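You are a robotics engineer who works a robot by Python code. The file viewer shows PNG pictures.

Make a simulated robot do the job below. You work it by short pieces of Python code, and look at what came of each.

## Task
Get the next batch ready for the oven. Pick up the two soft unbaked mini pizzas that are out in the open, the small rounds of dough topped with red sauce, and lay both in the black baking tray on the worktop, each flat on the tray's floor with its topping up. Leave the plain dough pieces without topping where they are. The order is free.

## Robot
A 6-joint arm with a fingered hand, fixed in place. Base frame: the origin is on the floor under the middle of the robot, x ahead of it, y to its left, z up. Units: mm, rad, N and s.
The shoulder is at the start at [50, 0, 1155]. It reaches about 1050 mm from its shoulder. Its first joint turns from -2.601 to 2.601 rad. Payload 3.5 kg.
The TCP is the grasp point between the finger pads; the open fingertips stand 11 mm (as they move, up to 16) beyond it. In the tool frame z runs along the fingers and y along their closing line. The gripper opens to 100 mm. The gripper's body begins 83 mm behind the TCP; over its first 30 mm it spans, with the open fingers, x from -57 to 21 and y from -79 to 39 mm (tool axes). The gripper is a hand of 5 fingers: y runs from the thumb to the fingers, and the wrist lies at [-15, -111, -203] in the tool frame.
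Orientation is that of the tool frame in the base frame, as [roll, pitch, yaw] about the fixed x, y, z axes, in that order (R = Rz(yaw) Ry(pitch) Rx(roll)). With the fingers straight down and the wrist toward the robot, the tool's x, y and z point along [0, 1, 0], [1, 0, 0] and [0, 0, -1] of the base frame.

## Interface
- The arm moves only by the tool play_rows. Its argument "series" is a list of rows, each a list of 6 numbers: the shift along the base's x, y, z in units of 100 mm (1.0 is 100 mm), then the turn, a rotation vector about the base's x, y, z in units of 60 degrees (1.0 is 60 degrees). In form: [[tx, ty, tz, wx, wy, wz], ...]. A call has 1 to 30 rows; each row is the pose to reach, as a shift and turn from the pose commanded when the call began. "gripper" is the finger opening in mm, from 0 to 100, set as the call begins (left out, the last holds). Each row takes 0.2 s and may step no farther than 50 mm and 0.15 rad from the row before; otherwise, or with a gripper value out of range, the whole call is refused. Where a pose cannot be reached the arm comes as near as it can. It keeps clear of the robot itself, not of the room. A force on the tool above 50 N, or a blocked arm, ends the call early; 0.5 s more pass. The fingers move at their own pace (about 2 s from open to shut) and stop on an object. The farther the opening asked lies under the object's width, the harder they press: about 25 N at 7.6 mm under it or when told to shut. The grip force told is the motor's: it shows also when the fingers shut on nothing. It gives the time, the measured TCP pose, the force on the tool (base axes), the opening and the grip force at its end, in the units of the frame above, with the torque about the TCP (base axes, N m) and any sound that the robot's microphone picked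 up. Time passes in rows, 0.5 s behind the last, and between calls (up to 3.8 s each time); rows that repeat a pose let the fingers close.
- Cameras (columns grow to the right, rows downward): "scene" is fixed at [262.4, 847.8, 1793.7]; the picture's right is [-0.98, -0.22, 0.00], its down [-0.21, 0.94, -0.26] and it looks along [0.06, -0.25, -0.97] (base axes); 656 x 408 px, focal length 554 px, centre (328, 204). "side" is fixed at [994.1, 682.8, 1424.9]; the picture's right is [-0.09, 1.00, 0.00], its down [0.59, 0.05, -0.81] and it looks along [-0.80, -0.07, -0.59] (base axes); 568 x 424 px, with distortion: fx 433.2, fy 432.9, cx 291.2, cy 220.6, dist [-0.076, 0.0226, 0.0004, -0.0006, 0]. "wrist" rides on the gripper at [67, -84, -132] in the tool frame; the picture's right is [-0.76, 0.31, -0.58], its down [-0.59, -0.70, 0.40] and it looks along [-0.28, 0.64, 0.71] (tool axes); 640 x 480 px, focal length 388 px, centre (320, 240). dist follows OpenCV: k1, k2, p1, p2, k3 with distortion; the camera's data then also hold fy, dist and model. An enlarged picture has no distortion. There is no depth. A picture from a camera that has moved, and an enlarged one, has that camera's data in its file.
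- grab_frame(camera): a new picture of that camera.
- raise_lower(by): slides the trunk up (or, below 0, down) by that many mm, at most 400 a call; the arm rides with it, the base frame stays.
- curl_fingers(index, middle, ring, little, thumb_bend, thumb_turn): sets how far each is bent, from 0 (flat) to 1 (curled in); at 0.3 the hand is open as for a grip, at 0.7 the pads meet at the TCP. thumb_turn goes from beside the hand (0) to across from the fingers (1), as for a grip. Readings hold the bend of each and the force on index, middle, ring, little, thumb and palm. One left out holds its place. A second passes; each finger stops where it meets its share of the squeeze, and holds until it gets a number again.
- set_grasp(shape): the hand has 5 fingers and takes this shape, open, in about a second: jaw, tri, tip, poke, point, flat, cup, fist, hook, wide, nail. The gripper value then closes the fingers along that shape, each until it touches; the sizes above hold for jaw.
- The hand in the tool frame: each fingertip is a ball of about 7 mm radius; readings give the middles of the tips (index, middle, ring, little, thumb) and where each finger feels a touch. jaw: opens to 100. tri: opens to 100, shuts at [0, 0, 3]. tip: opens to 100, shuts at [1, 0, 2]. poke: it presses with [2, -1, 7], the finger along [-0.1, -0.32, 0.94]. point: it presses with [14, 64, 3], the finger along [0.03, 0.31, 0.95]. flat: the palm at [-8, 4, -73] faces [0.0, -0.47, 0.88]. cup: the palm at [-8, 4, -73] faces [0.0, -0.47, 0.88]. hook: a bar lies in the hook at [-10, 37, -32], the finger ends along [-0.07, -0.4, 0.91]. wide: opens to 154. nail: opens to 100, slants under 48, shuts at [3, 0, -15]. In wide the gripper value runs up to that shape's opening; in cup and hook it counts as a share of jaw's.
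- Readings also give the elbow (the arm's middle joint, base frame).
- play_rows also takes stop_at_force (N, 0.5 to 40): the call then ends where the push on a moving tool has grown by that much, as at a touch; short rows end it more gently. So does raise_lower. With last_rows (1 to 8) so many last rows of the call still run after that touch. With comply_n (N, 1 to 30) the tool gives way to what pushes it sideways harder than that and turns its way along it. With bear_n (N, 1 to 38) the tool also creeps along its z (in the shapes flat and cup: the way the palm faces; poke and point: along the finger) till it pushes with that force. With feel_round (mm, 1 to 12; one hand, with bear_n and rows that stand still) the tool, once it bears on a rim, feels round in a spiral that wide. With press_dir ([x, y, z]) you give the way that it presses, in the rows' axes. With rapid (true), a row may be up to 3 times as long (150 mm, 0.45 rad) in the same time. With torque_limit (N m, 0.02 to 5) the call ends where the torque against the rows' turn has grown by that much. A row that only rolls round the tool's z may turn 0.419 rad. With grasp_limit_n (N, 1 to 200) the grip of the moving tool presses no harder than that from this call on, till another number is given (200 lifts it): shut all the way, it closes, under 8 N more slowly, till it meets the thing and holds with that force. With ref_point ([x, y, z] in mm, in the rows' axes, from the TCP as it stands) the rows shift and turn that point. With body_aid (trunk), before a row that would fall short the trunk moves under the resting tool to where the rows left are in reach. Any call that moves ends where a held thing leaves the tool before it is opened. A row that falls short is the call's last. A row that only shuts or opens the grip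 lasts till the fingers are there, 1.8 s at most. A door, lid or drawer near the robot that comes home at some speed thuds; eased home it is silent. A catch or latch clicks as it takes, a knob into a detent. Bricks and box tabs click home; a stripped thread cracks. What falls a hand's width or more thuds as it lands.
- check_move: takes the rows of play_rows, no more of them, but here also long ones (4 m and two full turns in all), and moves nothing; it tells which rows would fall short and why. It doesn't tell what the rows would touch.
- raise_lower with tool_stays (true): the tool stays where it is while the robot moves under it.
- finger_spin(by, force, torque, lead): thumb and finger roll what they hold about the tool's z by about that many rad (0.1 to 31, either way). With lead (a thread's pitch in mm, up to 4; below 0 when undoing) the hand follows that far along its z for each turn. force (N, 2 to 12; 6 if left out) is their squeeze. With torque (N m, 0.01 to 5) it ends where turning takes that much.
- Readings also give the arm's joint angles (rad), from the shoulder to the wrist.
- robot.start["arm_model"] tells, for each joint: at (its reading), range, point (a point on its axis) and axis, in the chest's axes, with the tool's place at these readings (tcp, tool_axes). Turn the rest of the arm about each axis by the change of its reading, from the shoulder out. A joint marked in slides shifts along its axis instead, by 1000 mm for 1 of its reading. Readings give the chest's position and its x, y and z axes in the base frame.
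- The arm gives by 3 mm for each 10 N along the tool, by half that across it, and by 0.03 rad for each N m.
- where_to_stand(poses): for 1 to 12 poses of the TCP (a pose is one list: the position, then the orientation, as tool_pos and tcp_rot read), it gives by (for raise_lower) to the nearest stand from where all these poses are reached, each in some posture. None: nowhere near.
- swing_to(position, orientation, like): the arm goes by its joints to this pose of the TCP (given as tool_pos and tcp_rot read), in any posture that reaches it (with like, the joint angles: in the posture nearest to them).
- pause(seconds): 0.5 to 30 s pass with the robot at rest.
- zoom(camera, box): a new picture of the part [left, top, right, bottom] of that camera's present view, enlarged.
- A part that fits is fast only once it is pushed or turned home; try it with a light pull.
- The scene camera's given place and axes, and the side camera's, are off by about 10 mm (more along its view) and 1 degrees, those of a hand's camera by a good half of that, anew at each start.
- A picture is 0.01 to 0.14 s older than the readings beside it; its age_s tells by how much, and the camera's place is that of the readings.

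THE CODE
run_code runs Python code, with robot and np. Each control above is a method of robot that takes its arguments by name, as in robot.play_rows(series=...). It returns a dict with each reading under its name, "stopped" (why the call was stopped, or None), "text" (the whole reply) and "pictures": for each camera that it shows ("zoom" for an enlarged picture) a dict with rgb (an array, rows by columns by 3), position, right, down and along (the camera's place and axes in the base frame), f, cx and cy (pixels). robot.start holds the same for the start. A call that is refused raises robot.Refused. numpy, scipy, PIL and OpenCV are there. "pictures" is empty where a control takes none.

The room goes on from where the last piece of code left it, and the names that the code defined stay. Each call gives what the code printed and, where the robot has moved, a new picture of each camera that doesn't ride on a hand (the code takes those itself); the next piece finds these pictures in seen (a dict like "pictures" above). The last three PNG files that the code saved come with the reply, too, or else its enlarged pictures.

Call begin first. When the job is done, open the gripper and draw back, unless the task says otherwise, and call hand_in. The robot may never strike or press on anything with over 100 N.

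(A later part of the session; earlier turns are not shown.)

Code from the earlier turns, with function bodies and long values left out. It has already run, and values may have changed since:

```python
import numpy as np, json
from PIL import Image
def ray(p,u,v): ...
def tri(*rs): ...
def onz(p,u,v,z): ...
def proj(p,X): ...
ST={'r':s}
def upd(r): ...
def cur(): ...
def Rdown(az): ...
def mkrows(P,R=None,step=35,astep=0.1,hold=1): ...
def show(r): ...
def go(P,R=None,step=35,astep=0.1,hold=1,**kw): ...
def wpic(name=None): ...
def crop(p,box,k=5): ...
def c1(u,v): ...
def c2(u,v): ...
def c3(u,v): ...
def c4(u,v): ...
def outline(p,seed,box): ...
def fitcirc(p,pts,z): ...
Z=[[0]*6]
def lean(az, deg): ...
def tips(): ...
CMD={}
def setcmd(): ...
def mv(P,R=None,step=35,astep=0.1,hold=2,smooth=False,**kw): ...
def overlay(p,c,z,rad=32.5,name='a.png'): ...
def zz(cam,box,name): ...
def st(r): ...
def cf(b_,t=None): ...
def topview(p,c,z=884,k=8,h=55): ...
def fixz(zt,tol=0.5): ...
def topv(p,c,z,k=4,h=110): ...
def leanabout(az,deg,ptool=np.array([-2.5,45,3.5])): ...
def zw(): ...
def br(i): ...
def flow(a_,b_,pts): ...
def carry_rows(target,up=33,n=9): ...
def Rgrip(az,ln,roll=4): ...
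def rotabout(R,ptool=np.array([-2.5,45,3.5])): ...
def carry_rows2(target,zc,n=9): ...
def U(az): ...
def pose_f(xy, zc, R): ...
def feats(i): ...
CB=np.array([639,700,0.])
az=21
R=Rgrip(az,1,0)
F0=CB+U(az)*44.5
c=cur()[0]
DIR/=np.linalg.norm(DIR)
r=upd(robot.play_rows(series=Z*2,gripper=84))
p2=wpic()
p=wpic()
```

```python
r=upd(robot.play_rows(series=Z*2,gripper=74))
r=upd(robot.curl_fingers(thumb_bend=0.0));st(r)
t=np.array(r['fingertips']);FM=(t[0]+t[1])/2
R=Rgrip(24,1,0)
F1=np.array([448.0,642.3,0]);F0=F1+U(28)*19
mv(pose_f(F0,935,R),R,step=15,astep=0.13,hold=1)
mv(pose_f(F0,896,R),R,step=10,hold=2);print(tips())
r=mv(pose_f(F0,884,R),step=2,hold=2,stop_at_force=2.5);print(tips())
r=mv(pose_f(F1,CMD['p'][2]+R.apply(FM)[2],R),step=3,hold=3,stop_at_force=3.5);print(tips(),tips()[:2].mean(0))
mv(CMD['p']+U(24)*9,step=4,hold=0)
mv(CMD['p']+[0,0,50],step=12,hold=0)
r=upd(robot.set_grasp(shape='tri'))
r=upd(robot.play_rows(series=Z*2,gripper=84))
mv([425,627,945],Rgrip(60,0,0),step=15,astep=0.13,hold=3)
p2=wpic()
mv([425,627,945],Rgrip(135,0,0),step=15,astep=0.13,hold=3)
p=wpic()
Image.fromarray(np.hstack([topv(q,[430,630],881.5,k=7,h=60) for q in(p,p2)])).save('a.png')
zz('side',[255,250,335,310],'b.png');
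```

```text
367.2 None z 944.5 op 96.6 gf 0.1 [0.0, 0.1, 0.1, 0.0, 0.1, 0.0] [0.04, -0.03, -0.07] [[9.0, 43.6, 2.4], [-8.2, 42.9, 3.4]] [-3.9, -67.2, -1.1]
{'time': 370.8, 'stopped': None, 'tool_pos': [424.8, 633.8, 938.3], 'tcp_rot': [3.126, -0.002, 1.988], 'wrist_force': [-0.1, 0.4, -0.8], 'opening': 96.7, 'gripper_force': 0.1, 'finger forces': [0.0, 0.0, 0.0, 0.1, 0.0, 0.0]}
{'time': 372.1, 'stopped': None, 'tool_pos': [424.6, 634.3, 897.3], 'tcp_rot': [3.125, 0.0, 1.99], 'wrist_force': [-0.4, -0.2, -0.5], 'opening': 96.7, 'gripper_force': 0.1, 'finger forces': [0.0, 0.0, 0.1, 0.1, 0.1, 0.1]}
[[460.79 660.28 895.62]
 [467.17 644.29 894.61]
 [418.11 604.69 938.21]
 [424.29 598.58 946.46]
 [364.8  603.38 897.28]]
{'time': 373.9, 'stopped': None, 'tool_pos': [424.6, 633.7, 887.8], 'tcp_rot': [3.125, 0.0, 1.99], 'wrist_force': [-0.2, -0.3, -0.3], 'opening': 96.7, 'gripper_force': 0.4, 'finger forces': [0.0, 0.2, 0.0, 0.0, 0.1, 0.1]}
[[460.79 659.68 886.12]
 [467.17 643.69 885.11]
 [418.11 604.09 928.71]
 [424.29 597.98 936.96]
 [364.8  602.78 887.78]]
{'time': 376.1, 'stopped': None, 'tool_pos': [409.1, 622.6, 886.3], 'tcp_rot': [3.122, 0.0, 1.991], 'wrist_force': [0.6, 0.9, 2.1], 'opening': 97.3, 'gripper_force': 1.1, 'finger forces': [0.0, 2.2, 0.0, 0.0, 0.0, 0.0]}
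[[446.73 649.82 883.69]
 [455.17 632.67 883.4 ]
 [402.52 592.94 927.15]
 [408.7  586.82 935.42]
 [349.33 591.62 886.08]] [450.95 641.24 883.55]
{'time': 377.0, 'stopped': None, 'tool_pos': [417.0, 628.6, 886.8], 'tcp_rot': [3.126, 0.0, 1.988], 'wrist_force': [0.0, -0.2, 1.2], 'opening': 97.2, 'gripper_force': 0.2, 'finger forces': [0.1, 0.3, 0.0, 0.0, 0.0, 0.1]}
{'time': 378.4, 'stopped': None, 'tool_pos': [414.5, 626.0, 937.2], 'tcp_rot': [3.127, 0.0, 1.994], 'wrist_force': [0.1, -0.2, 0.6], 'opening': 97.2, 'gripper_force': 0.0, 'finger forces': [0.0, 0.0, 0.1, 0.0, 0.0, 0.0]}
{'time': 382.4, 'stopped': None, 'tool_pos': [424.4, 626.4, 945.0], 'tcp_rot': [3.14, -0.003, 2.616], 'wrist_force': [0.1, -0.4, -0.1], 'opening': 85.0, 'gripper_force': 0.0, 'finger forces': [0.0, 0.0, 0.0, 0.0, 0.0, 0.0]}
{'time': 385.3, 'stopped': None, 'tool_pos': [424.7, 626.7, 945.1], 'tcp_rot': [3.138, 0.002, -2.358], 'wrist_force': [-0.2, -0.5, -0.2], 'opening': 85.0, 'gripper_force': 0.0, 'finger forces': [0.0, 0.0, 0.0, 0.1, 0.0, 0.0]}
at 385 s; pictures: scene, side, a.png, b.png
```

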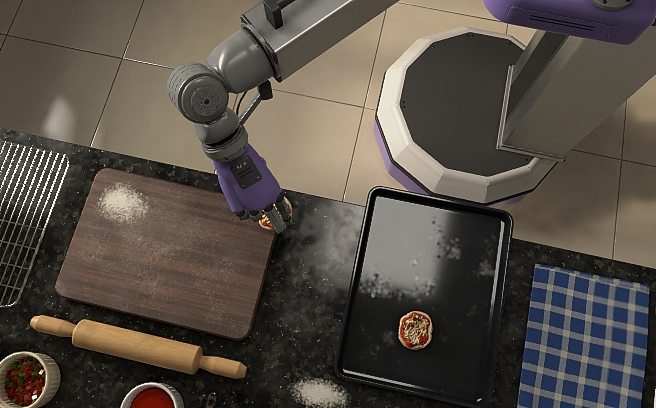

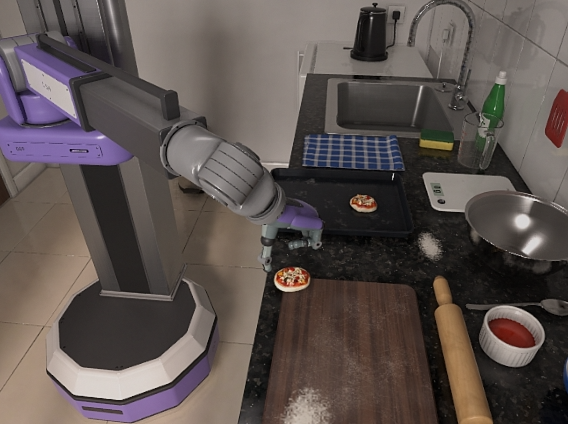

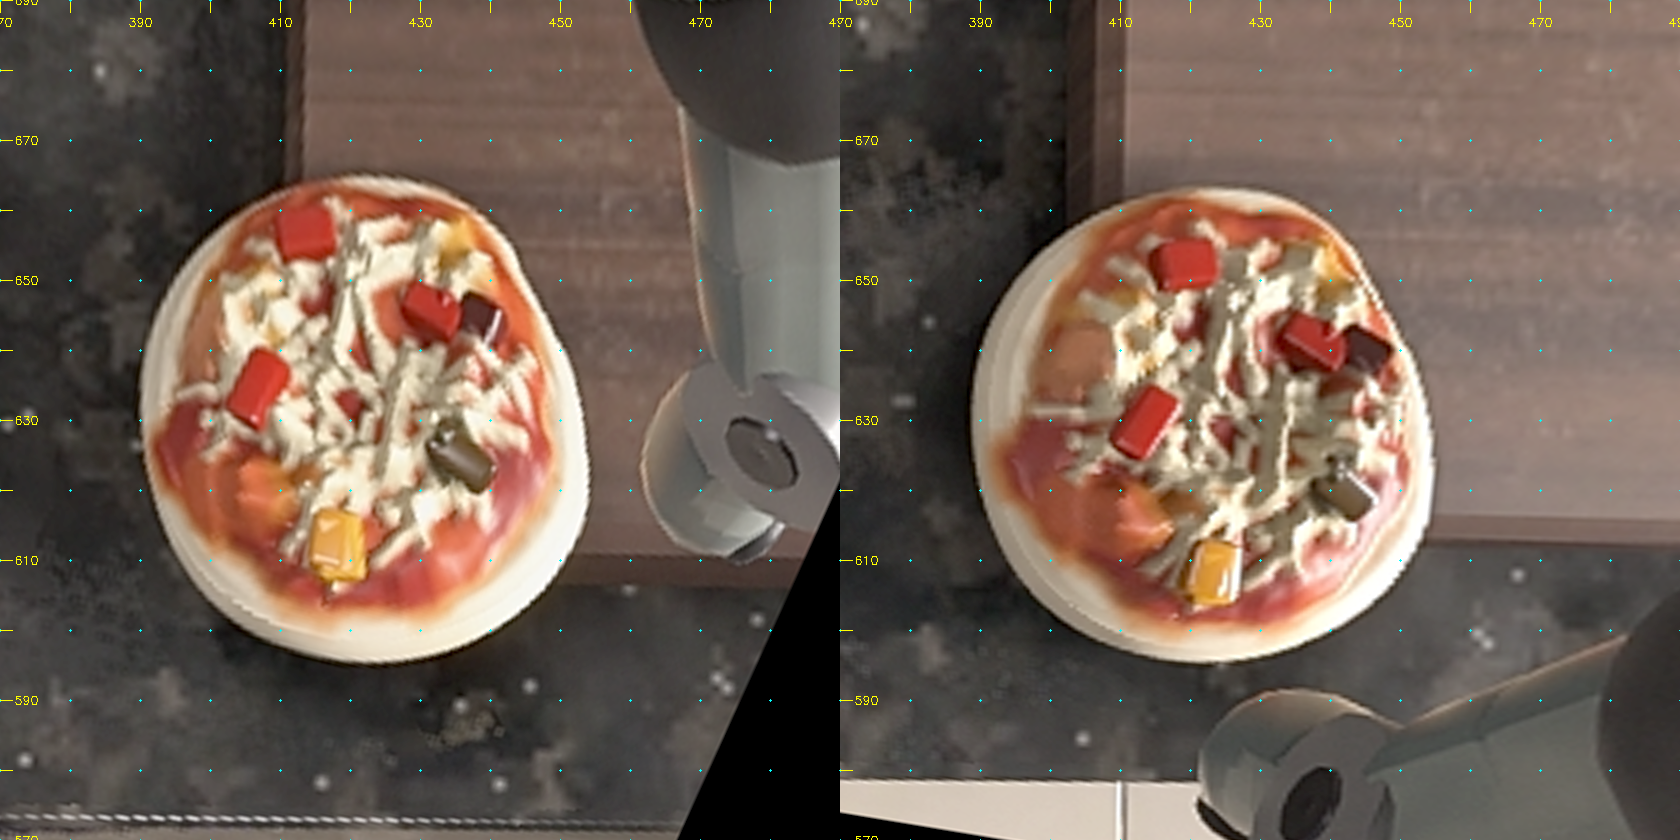

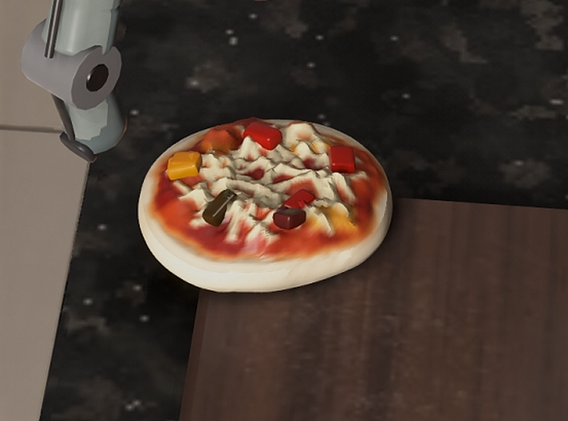

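```python
GB=np.array([421.2,628.6]);R=Rgrip(138,0,0)
mv([*GB,905],R,step=12,hold=2)
r=mv([*GB,882.8],step=2.5,hold=3,stop_at_force=2.5);print(tips())
e=cur()[0]-[*GB,882.8];print(e)
if np.abs(e).max()>1.1:
    mv(CMD['p']-e*0.6,step=2,hold=3);print(cur()[0]-[*GB,882.8])
p=wpic('b.png');Image.fromarray(topv(p,[430,630],881,k=6,h=70)).save('a.png')
```

```text
{'time': 386.6, 'stopped': None, 'tool_pos': [421.1, 631.2, 905.4], 'tcp_rot': [3.138, -0.003, -2.304], 'wrist_force': [-0.4, -0.2, -0.2], 'opening': 85.0, 'gripper_force': 0.0, 'finger forces': [0.1, 0.0, 0.1, 0.0, 0.0, 0.0]}
{'time': 389.2, 'stopped': None, 'tool_pos': [420.1, 629.6, 882.9], 'tcp_rot': [3.138, -0.003, -2.305], 'wrist_force': [-0.6, 0.2, 0.5], 'opening': 85.0, 'gripper_force': 0.1, 'finger forces': [0.0, 0.0, 0.0, 0.1, 0.0, 0.0]}
[[378.82 655.67 881.5 ]
 [389.09 669.43 879.85]
 [449.48 636.12 923.96]
 [455.08 643.62 931.44]
 [457.73 595.63 880.12]]
[-1.1  1.   0.1]
at 389 s; pictures: scene, side, b.png, a.png
```

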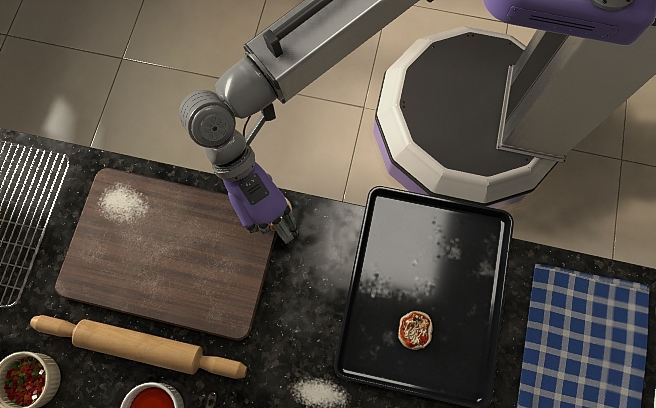

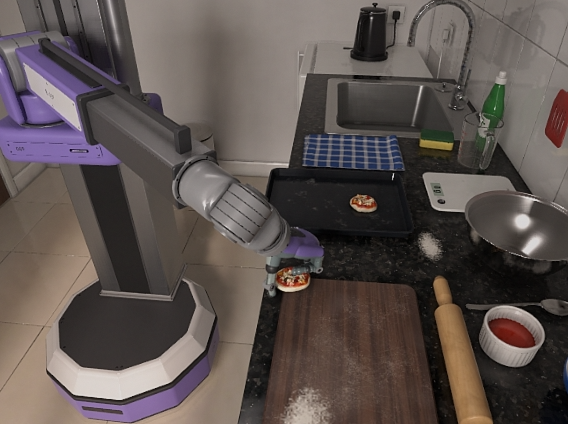

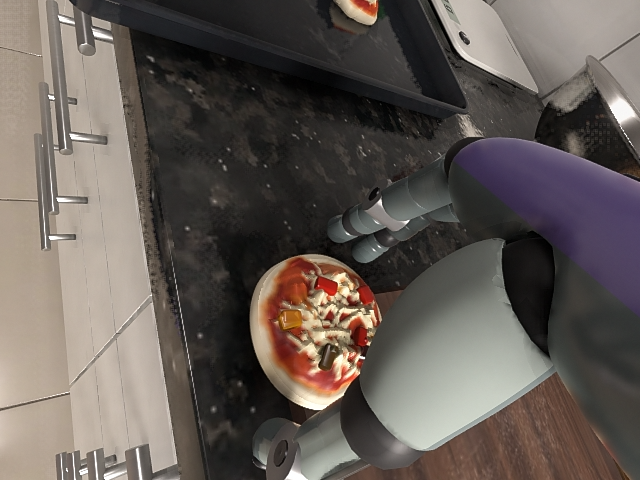

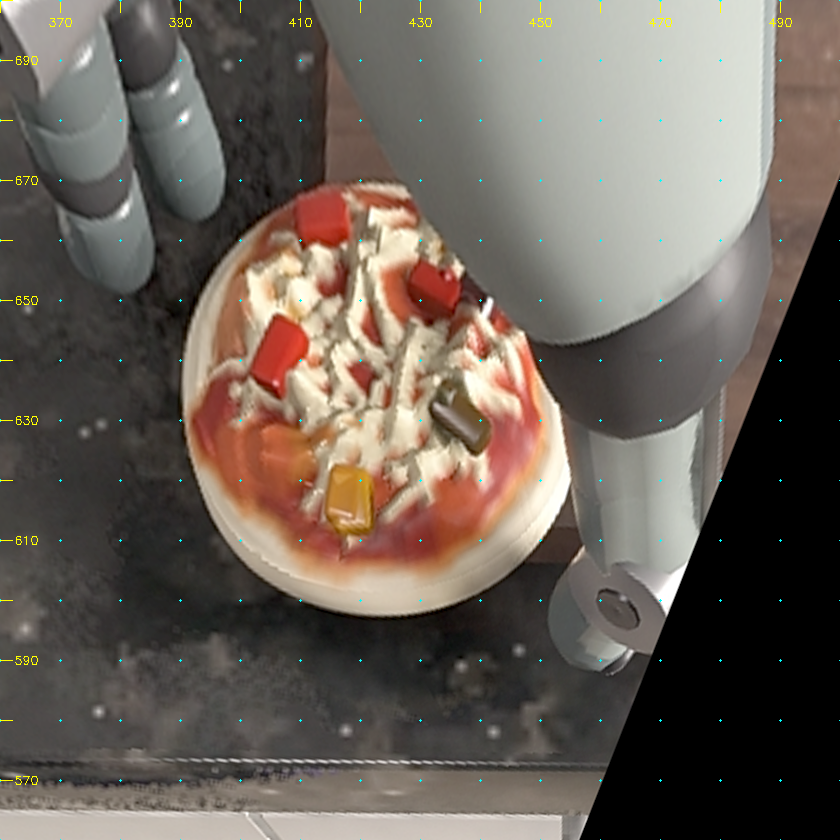

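```python
r=upd(robot.play_rows(series=Z*4,gripper=53));st(r);print(tips())
t=np.array(r['fingertips'])
i0=zw()
good=abs(t[0,1]-t[1,1])<3 and max(r['finger forces'])<0.6 and not r['stopped']
if good:
    r=mv(CMD['p']+[0,0,15],step=2.5,hold=1);st(r)
i1=zw()
r=upd(robot.pause(seconds=1.0));st(r)
i2=zw()
f1=flow(i0,i1,feats(i0));f2=flow(i1,i2,feats(i1))
print('flow',np.median(np.linalg.norm(f1,axis=1)),np.median(np.linalg.norm(f2,axis=1)),np.percentile(np.linalg.norm(f2,axis=1),85))
Image.fromarray(np.hstack([i0,i1,i2])).save('a.png')
zz('side',[245,225,345,300],'b.png');
```

```text
391.4 None z 885.1 op 31.1 gf 0.4 [0.0, 0.9, 0.1, 0.0, 6.8, 0.0] [-1.31, -0.34, 2.15] [[7.9, 20.7, 3.9], [-7.9, 19.6, 4.4]] [0.7, -19.9, 0.8]
[[397.52 638.08 881.26]
 [408.91 649.08 880.71]
 [446.77 634.82 928.9 ]
 [453.35 643.6  937.07]
 [432.52 616.26 884.27]]
392.4 None z 885.1 op 31.0 gf 0.7 [0.0, 1.1, 0.1, 0.0, 6.8, 0.0] [-2.67, 0.93, 7.02] [[7.9, 20.7, 3.9], [-7.9, 19.6, 4.4]] [0.7, -19.9, 0.8]
flow 0.096956514 4.108145 4.94996
at 392 s; pictures: scene, side, a.png, b.png
```

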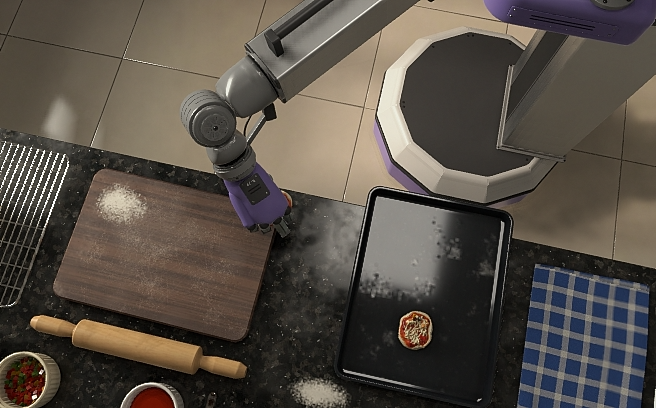

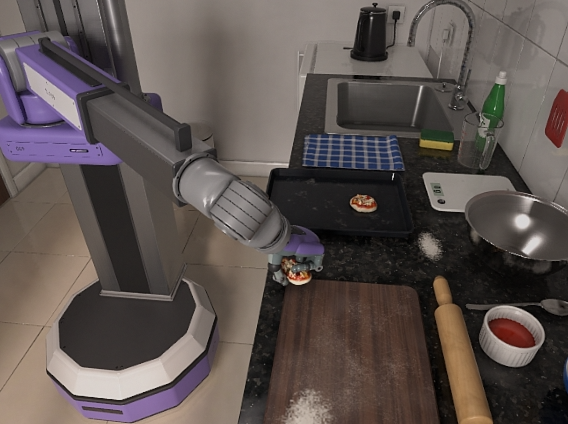

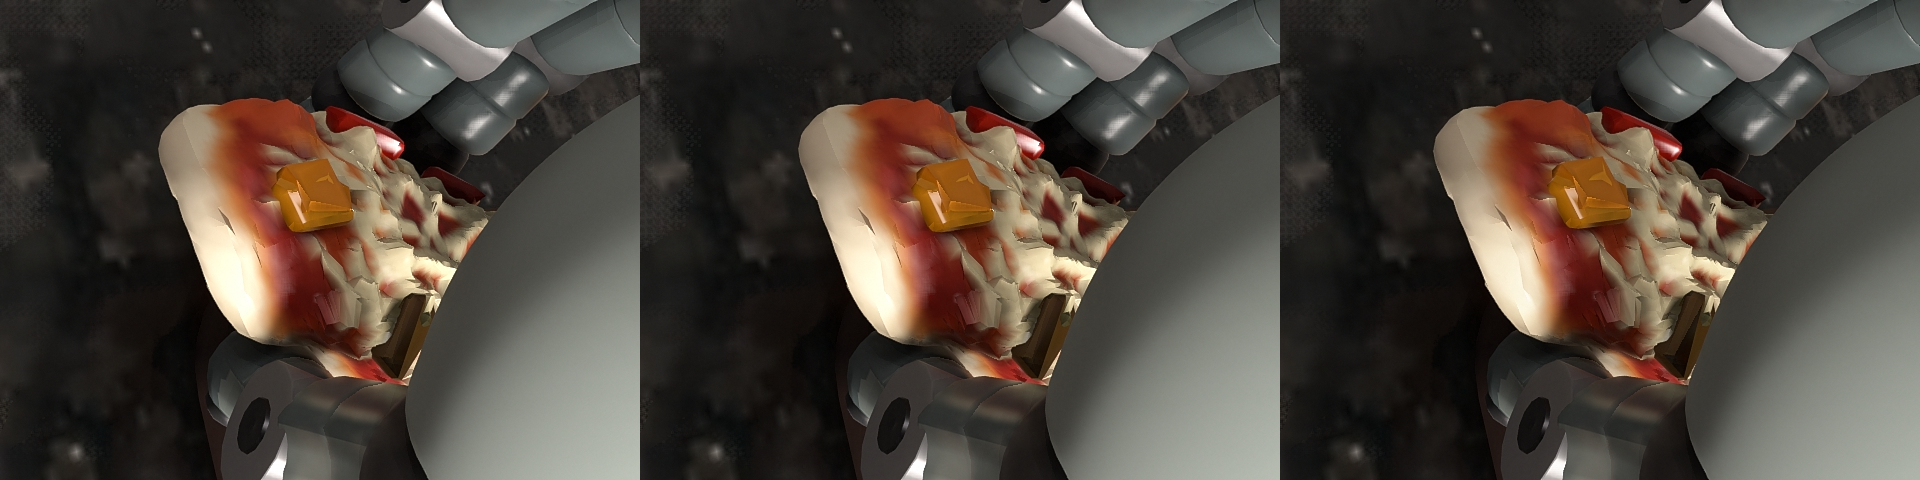

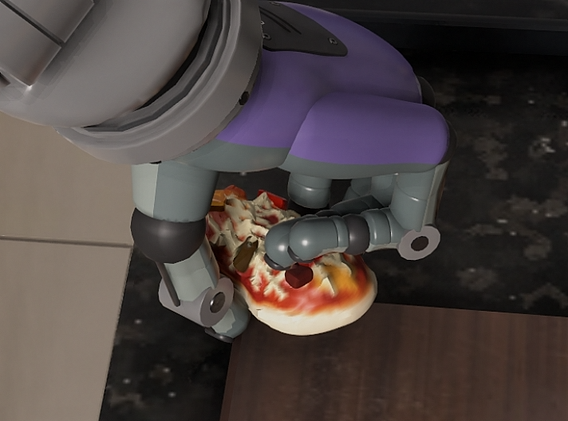

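```python
r=upd(robot.curl_fingers(index=0.545,middle=0.545,thumb_bend=0.55));st(r);print(r['bend'],tips())
setcmd()
i0=zw()
r=mv(CMD['p']+[0,0,14],step=3.5,hold=1);st(r)
i1=zw()
r=upd(robot.pause(seconds=0.5));st(r)
i2=zw()
f1=flow(i0,i1,feats(i0));f2=flow(i1,i2,feats(i1))
print('flow',np.median(np.linalg.norm(f1,axis=1)),np.median(np.linalg.norm(f2,axis=1)),np.percentile(np.linalg.norm(f2,axis=1),85))
Image.fromarray(np.hstack([i0,i1,i2])).save('a.png')
zz('side',[245,225,345,300],'b.png');
```

```text
393.6 None z 887.1 op 34.3 gf 5.8 [0.0, 0.0, 0.0, 0.0, 10.8, 0.1] [-2.25, 1.09, 6.89] [[6.4, 27.0, 4.0], [-8.7, 27.7, 3.3]] [0.3, -21.1, 2.2]
[0.54, 0.54, 0.95, 0.97, 0.58, 1.0] [[392.54 643.59 883.12]
 [402.11 655.29 883.81]
 [445.25 636.07 930.17]
 [451.12 644.39 937.56]
 [432.39 615.97 884.89]]
{'time': 394.8, 'stopped': None, 'tool_pos': [421.5, 628.0, 896.8], 'tcp_rot': [3.141, -0.003, -2.303], 'wrist_force': [0.3, -0.2, -0.4], 'opening': 39.6, 'gripper_force': 0.0, 'finger forces': [0.1, 0.0, 0.1, 0.0, 0.0, 0.0]}
394.8 None z 896.8 op 39.6 gf 0.0 [0.1, 0.0, 0.1, 0.0, 0.0, 0.0] None [[6.4, 27.0, 4.0], [-10.4, 27.3, 3.8]] [0.2, -27.2, 1.8]
395.3 None z 896.7 op 39.4 gf 0.1 [0.0, 0.0, 0.1, 0.0, 0.0, 0.1] [-0.21, 0.0, -0.38] [[6.4, 27.0, 4.0], [-10.4, 27.3, 3.8]] [0.2, -27.2, 1.8]
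flow 53.528404 2.5491042 2.9748375
at 395 s; pictures: scene, side, a.png, b.png
```

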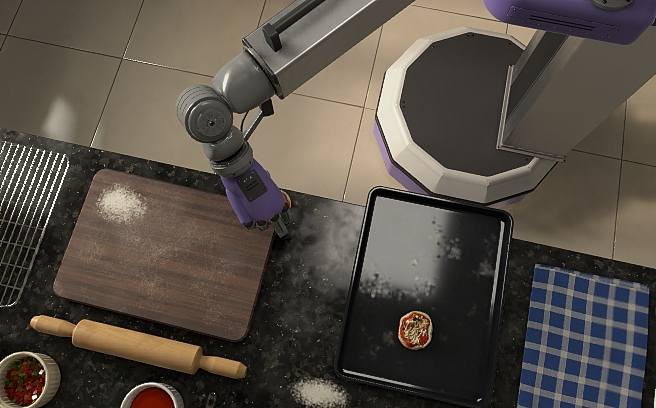

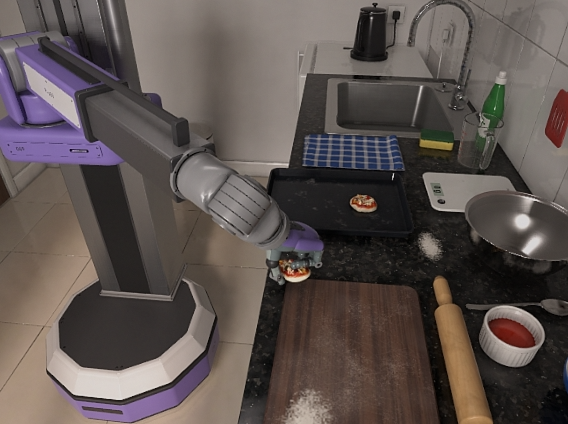

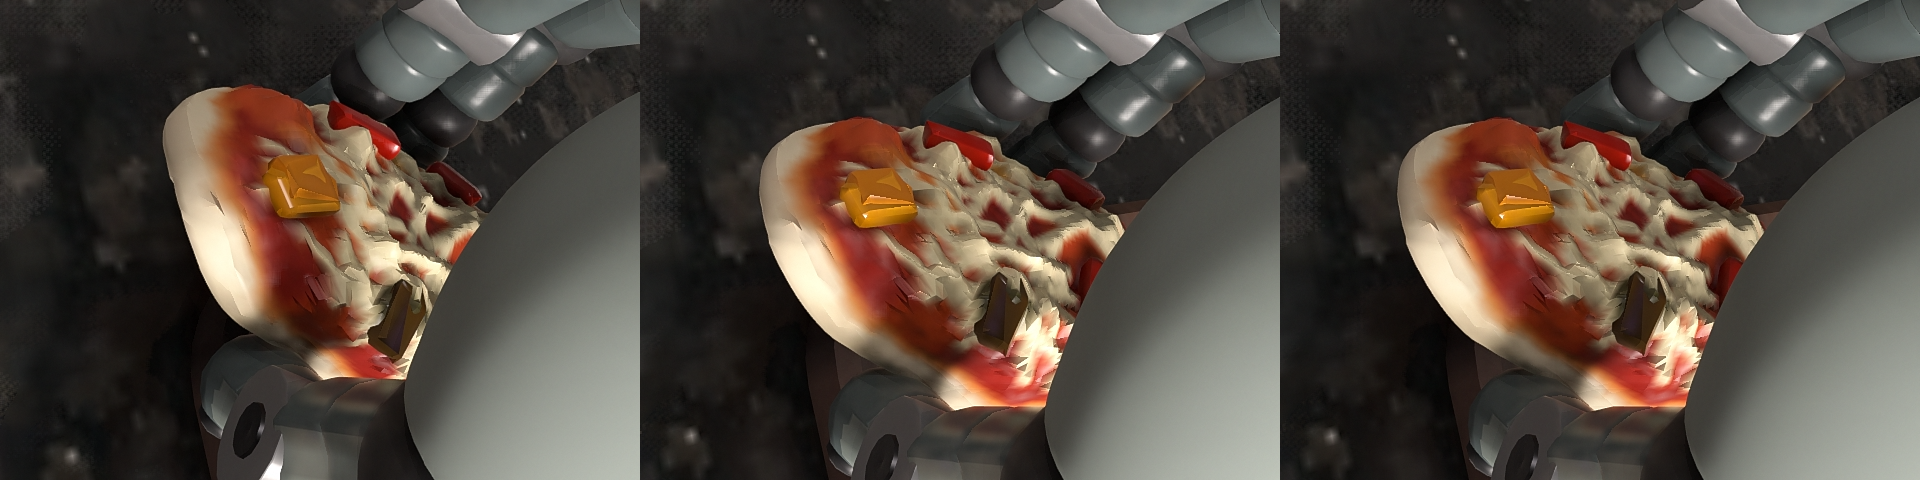

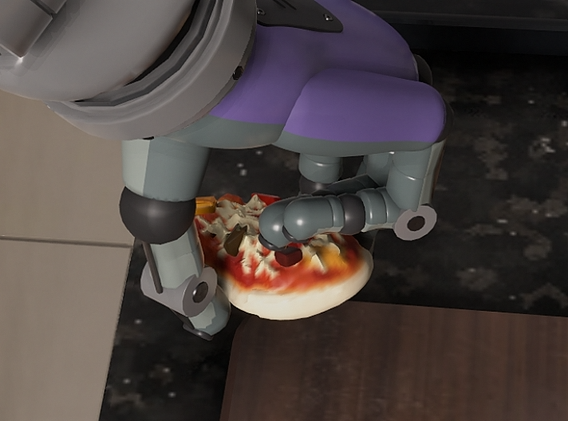

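```python
TB=np.array([140,658,886.])
r=upd(robot.play_rows(series=carry_rows2(TB,917)));st(r)
if not r['stopped']:CMD['p']=TB
else:setcmd()
i0=zw()
if not r['stopped']:
    r=mv([140,658,876.3],step=2,hold=1,stop_at_force=2.5);st(r);print(tips())
    i1=zw()
    r=upd(robot.curl_fingers(index=0.45,middle=0.45,thumb_bend=0.45));st(r)
    r=upd(robot.curl_fingers(index=0.36,middle=0.36,thumb_bend=0.36));st(r)
    i2=zw()
    Image.fromarray(np.hstack([br(i0),br(i1),br(i2)])).save('a.png')
zz('side',[280,160,390,240],'b.png');
```

```text
398.1 None z 881.5 op 39.4 gf 0.1 [0.0, 0.1, 0.0, 0.0, 0.0, 0.0] None [[6.4, 27.0, 4.0], [-10.4, 27.3, 3.8]] [0.2, -27.2, 1.8]
{'time': 399.7, 'stopped': "stopped in row 6: the force on the tool changed by as much as was asked; the commanded pose now lies on the row's line, as far along as the tool got", 'tool_pos': [144.2, 656.9, 875.0], 'tcp_rot': [-3.14, -0.001, -2.303], 'wrist_force': [0.6, -0.5, 1.8], 'opening': 39.3, 'gripper_force': 0.7, 'finger forces': [0.1, 0.0, 0.1, 0.0, 1.9, 0.0]}
stopped in row 6: the force on the tool changed by as much as was asked; the commanded pose now lies on the row's line, as far along as the tool got
399.7 stopped in row 6: the force on the tool changed by as much as was asked; the commanded pose now lies on the row's line, as far along as the tool got z 875.0 op 39.3 gf 0.7 [0.1, 0.0, 0.1, 0.0, 1.9, 0.0] None [[6.4, 27.0, 4.0], [-11.9, 27.3, 4.0]] [-0.7, -26.5, 2.6]
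[[119.84 670.18 870.96]
 [131.85 683.99 870.94]
 [172.48 662.73 918.1 ]
 [178.33 671.06 925.49]
 [164.38 639.7  872.44]]
401.0 None z 874.6 op 62.8 gf 0.2 [0.1, 0.0, 0.0, 0.0, 0.2, 0.1] [0.16, 0.01, 0.39] [[5.8, 38.4, 3.8], [-11.5, 38.3, 3.8]] [-1.5, -39.5, 3.1]
401.8 None z 874.5 op 83.3 gf 0.1 [0.1, 0.0, 0.1, 0.0, 0.0, 0.1] [0.0, 0.34, -0.24] [[6.1, 47.8, 1.9], [-11.1, 48.3, 4.0]] [-4.8, -48.4, 3.2]
at 402 s; pictures: scene, side, a.png, b.png
```

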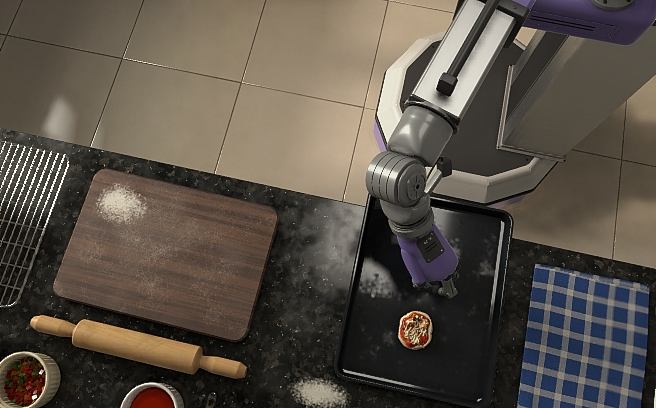

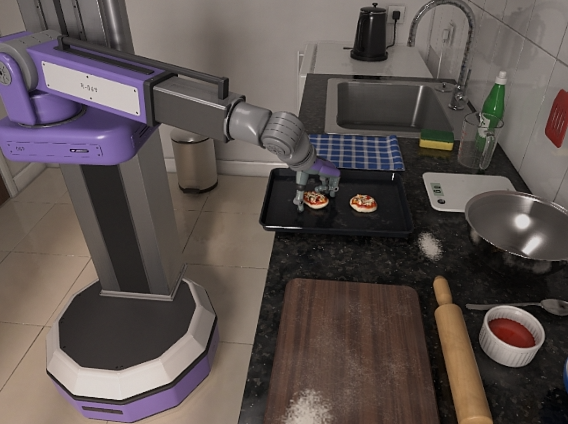

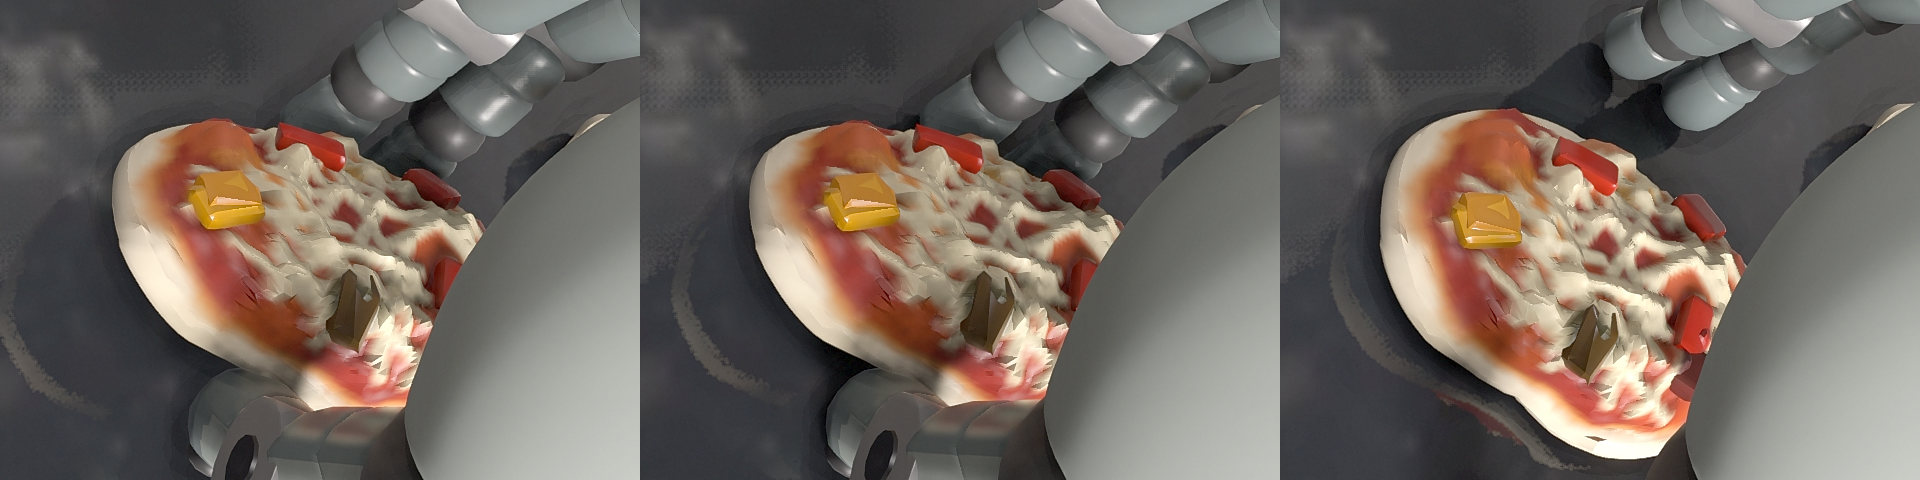

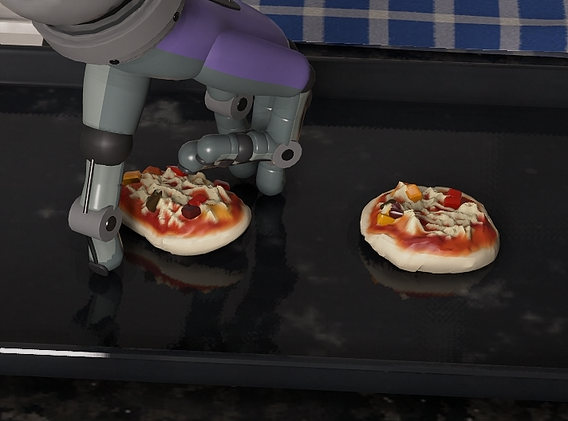

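```python
setcmd()
mv(CMD['p']+[0,0,70],step=14,hold=3)
p=wpic()
mv([140,655,945],Rgrip(60,0,0),step=15,astep=0.13,hold=3)
p2=wpic()
Image.fromarray(np.hstack([topv(q,[140,660],869,k=7,h=60) for q in(p,p2)])).save('a.png')
mv([290,600,1010],Rgrip(60,0,0),step=30,hold=3)
r=upd(robot.pause(seconds=3))
zz('side',[295,175,385,235],'b.png');zz('scene',[370,240,480,360],'w.png');
```

```text
{'time': 403.5, 'stopped': None, 'tool_pos': [142.9, 657.3, 945.1], 'tcp_rot': [3.141, -0.001, -2.303], 'wrist_force': [-0.3, 0.0, 0.9], 'opening': 83.3, 'gripper_force': 0.1, 'finger forces': [0.0, 0.0, 0.0, 0.0, 0.0, 0.0]}
{'time': 406.4, 'stopped': None, 'tool_pos': [139.0, 656.7, 945.6], 'tcp_rot': [3.138, 0.003, 2.614], 'wrist_force': [0.0, 0.0, 0.6], 'opening': 83.3, 'gripper_force': 0.0, 'finger forces': [0.0, 0.1, 0.0, 0.0, 0.0, 0.1]}
{'time': 408.3, 'stopped': None, 'tool_pos': [288.9, 599.6, 1009.3], 'tcp_rot': [3.138, 0.003, 2.616], 'wrist_force': [0.5, 0.2, -0.5], 'opening': 83.3, 'gripper_force': 0.1, 'finger forces': [0.0, 0.0, 0.0, 0.0, 0.1, 0.0]}
at 411 s; pictures: scene, side, a.png, b.png, w.png
```

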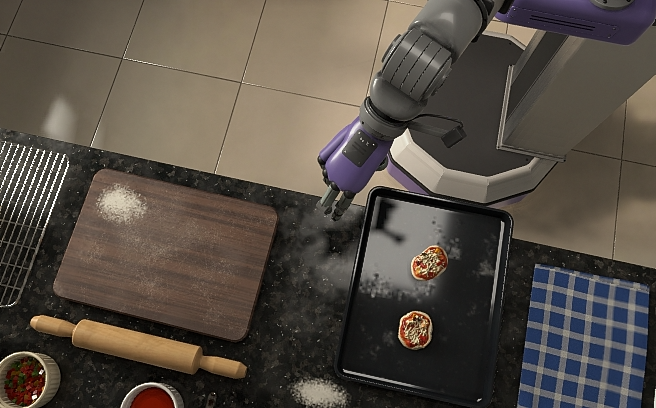

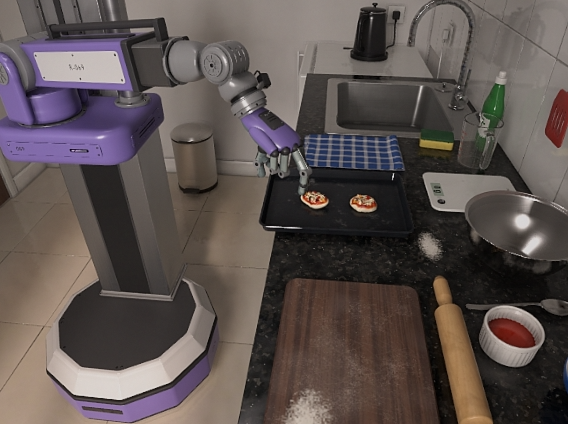

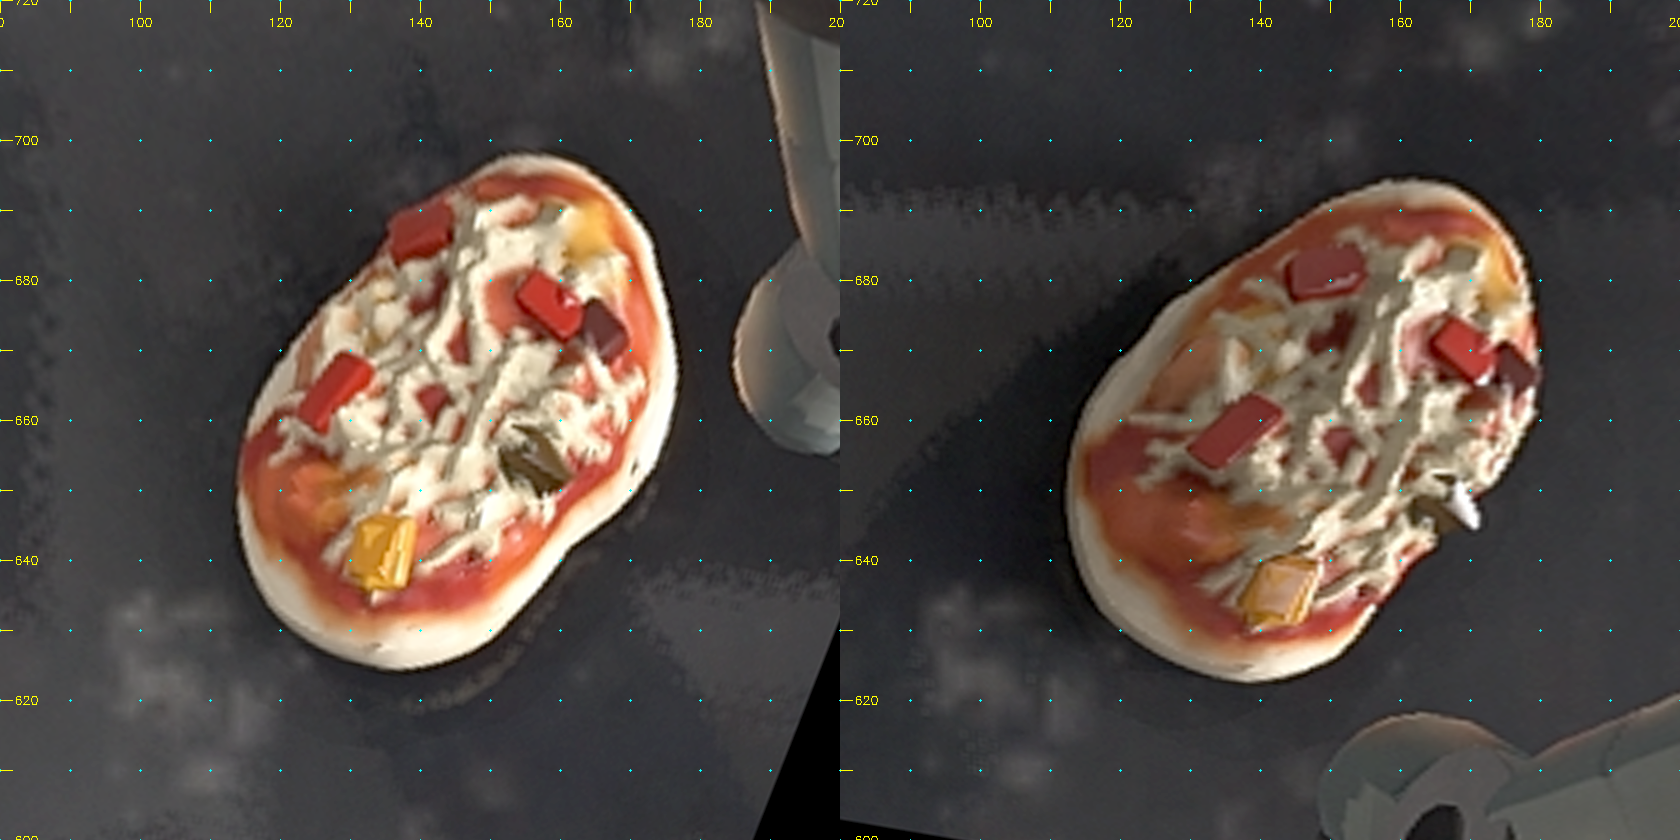

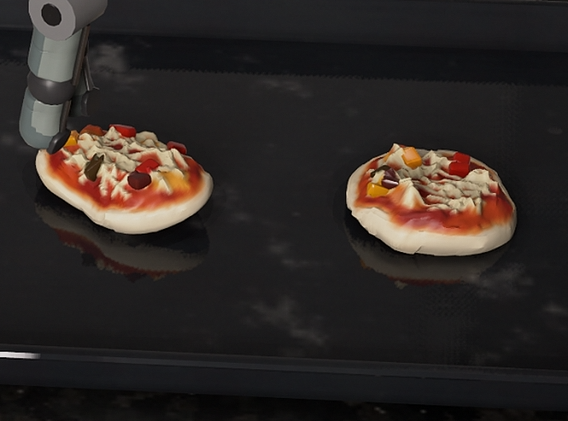

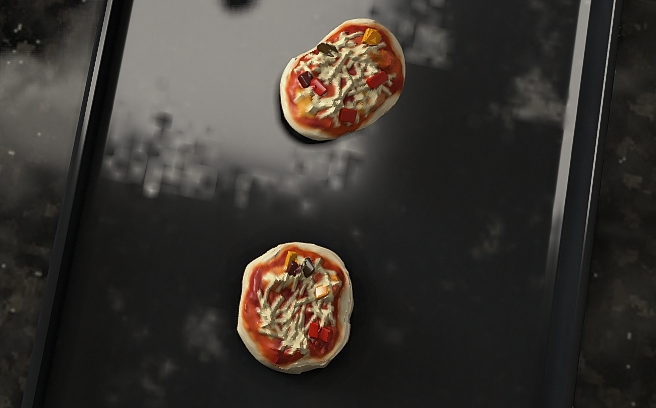

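```python
def lowviews(tag):
    p=wpic();out=[]
    for c in([145,660,869],[149,770,869]):
        u,v=proj(p,c);d=np.array(c)-p['position'];print(tag,round(u),round(v),'elev',round(np.degrees(np.arctan2(-d[2],np.hypot(d[0],d[1]))),1),'dist',round(np.linalg.norm(d)))
        k=64;u=np.clip(u,k,640-k);v=np.clip(v,k*.75,480-k*.75)
        z=robot.zoom(camera='wrist',box=[int(u-k),int(v-k*.75),int(u+k),int(v+k*.75)])['pictures']['zoom']
        a_=proj(z,c);b_=proj(z,np.array(c)+[0,0,10]);ang=np.degrees(np.arctan2(b_[0]-a_[0],-(b_[1]-a_[1])))
        print('   px per mm of height',np.linalg.norm(b_-a_)/10)
        out.append(np.array(Image.fromarray(br(z['rgb'])).rotate(ang,resample=Image.BICUBIC,center=tuple(a_))))
    return p,np.hstack(out)
mv([60,680,1000],Rgrip(25,0,0),step=35,hold=0)
mv([-50,700,940],Rgrip(20,0,0),step=25,hold=3)
p,L1=lowviews('left');Image.fromarray(p['rgb']).save('w.png')
Image.fromarray(L1).save('a.png')
```

```text
{'time': 413.8, 'stopped': None, 'tool_pos': [61.4, 677.7, 999.4], 'tcp_rot': [3.137, 0.004, 2.006], 'wrist_force': [0.7, -0.1, 0.0], 'opening': 83.3, 'gripper_force': 0.2, 'finger forces': [0.0, 0.0, 0.0, 0.0, 0.1, 0.0]}
{'time': 415.7, 'stopped': None, 'tool_pos': [-52.7, 701.0, 940.6], 'tcp_rot': [3.138, 0.004, 1.92], 'wrist_force': [-0.4, -0.1, -0.4], 'opening': 83.4, 'gripper_force': 0.0, 'finger forces': [0.0, 0.0, 0.0, 0.0, 0.0, 0.0]}
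left 419 245 elev 33.3 dist 371
   px per mm of height 4.711654095027081
left 350 148 elev 33.6 dist 368
   px per mm of height 4.721422226068286
at 416 s; pictures: scene, side, w.png, a.png
```

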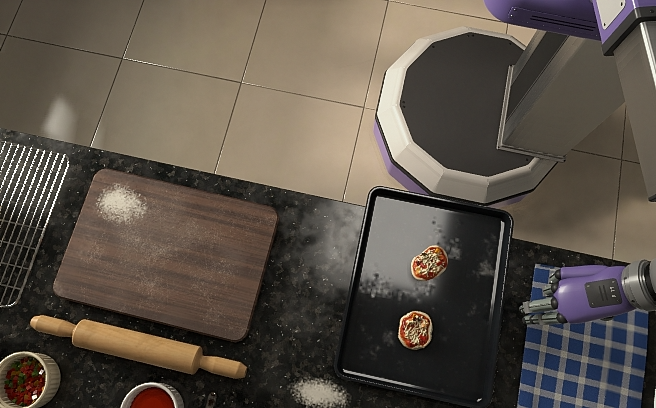

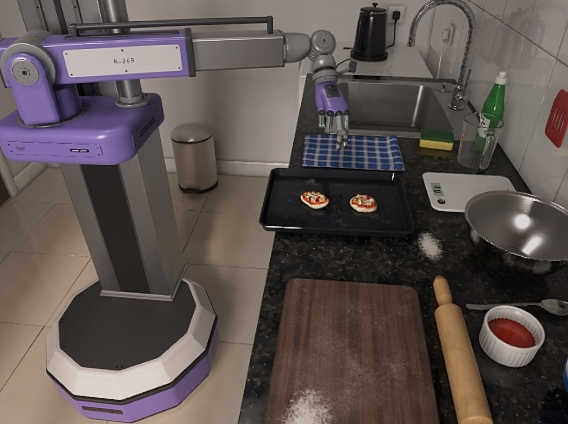

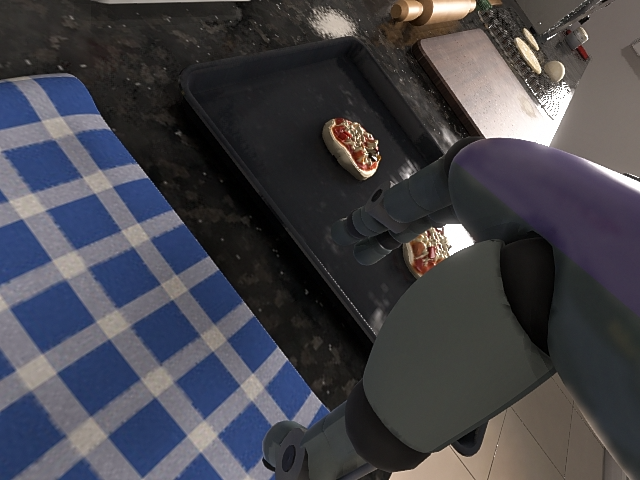

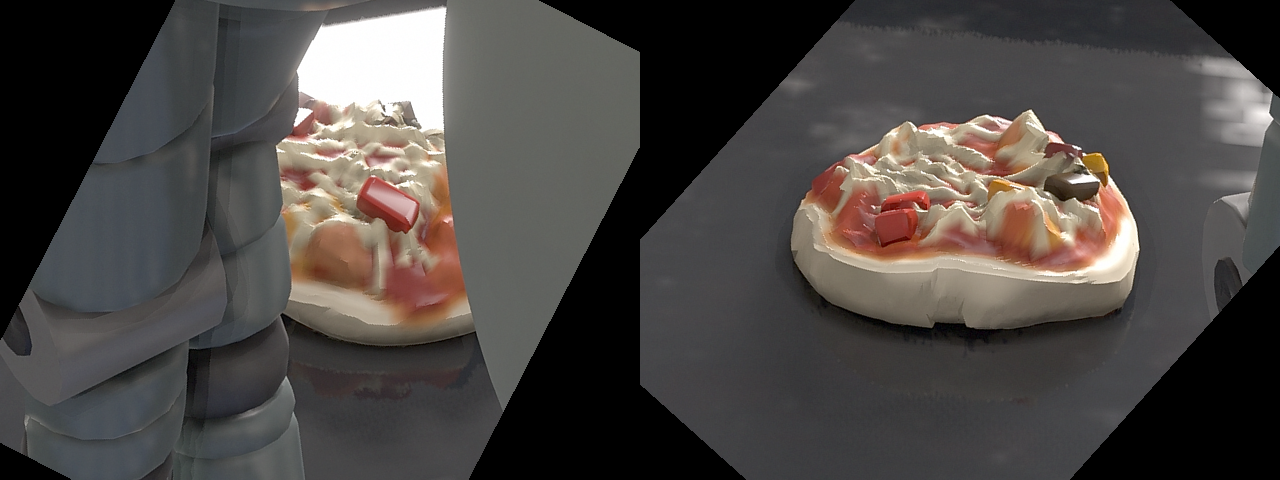

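```python
mv([-50,690,925],Rgrip(-5,0,0),step=25,hold=3)
p,L1=lowviews('left2')
mv([60,660,990],Rgrip(60,0,0),step=35,astep=0.12,hold=0)
mv([270,590,980],Rgrip(130,0,0),step=35,astep=0.12,hold=0)
mv([300,570,935],Rgrip(150,0,0),step=20,astep=0.12,hold=3)
p,L2=lowviews('right');Image.fromarray(p['rgb']).save('w.png')
Image.fromarray(np.vstack([L1,L2])).save('a.png')
```

```text
{'time': 417.4, 'stopped': None, 'tool_pos': [-50.7, 691.0, 925.7], 'tcp_rot': [3.138, 0.002, 1.484], 'wrist_force': [-0.1, -0.8, -0.7], 'opening': 83.4, 'gripper_force': 0.1, 'finger forces': [0.1, 0.0, 0.0, 0.1, 0.1, 0.1]}
left2 364 154 elev 32.5 dist 350
   px per mm of height 5.041433412043715
left2 261 67 elev 34.0 dist 337
   px per mm of height 5.597862583779681
{'time': 420.0, 'stopped': None, 'tool_pos': [59.1, 661.7, 990.6], 'tcp_rot': [3.137, 0.005, 2.62], 'wrist_force': [0.4, 0.2, -0.4], 'opening': 83.4, 'gripper_force': 0.1, 'finger forces': [0.0, 0.0, 0.0, 0.0, 0.0, 0.1]}
{'time': 423.5, 'stopped': None, 'tool_pos': [269.5, 592.4, 979.7], 'tcp_rot': [-3.141, 0.005, -2.445], 'wrist_force': [0.2, -0.3, -0.2], 'opening': 83.4, 'gripper_force': 0.1, 'finger forces': [0.0, 0.1, 0.1, 0.1, 0.1, 0.0]}
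{'time': 424.7, 'stopped': None, 'tool_pos': [300.0, 569.5, 935.5], 'tcp_rot': [3.138, 0.003, -2.094], 'wrist_force': [0.5, -0.4, 0.2], 'opening': 83.4, 'gripper_force': 0.0, 'finger forces': [0.0, 0.0, 0.1, 0.0, 0.1, 0.0]}
right 340 162 elev 36.0 dist 336
   px per mm of height 4.938193114592173
right 425 195 elev 29.1 dist 407
   px per mm of height 4.605402796718201
at 425 s; pictures: scene, side, w.png, a.png
```

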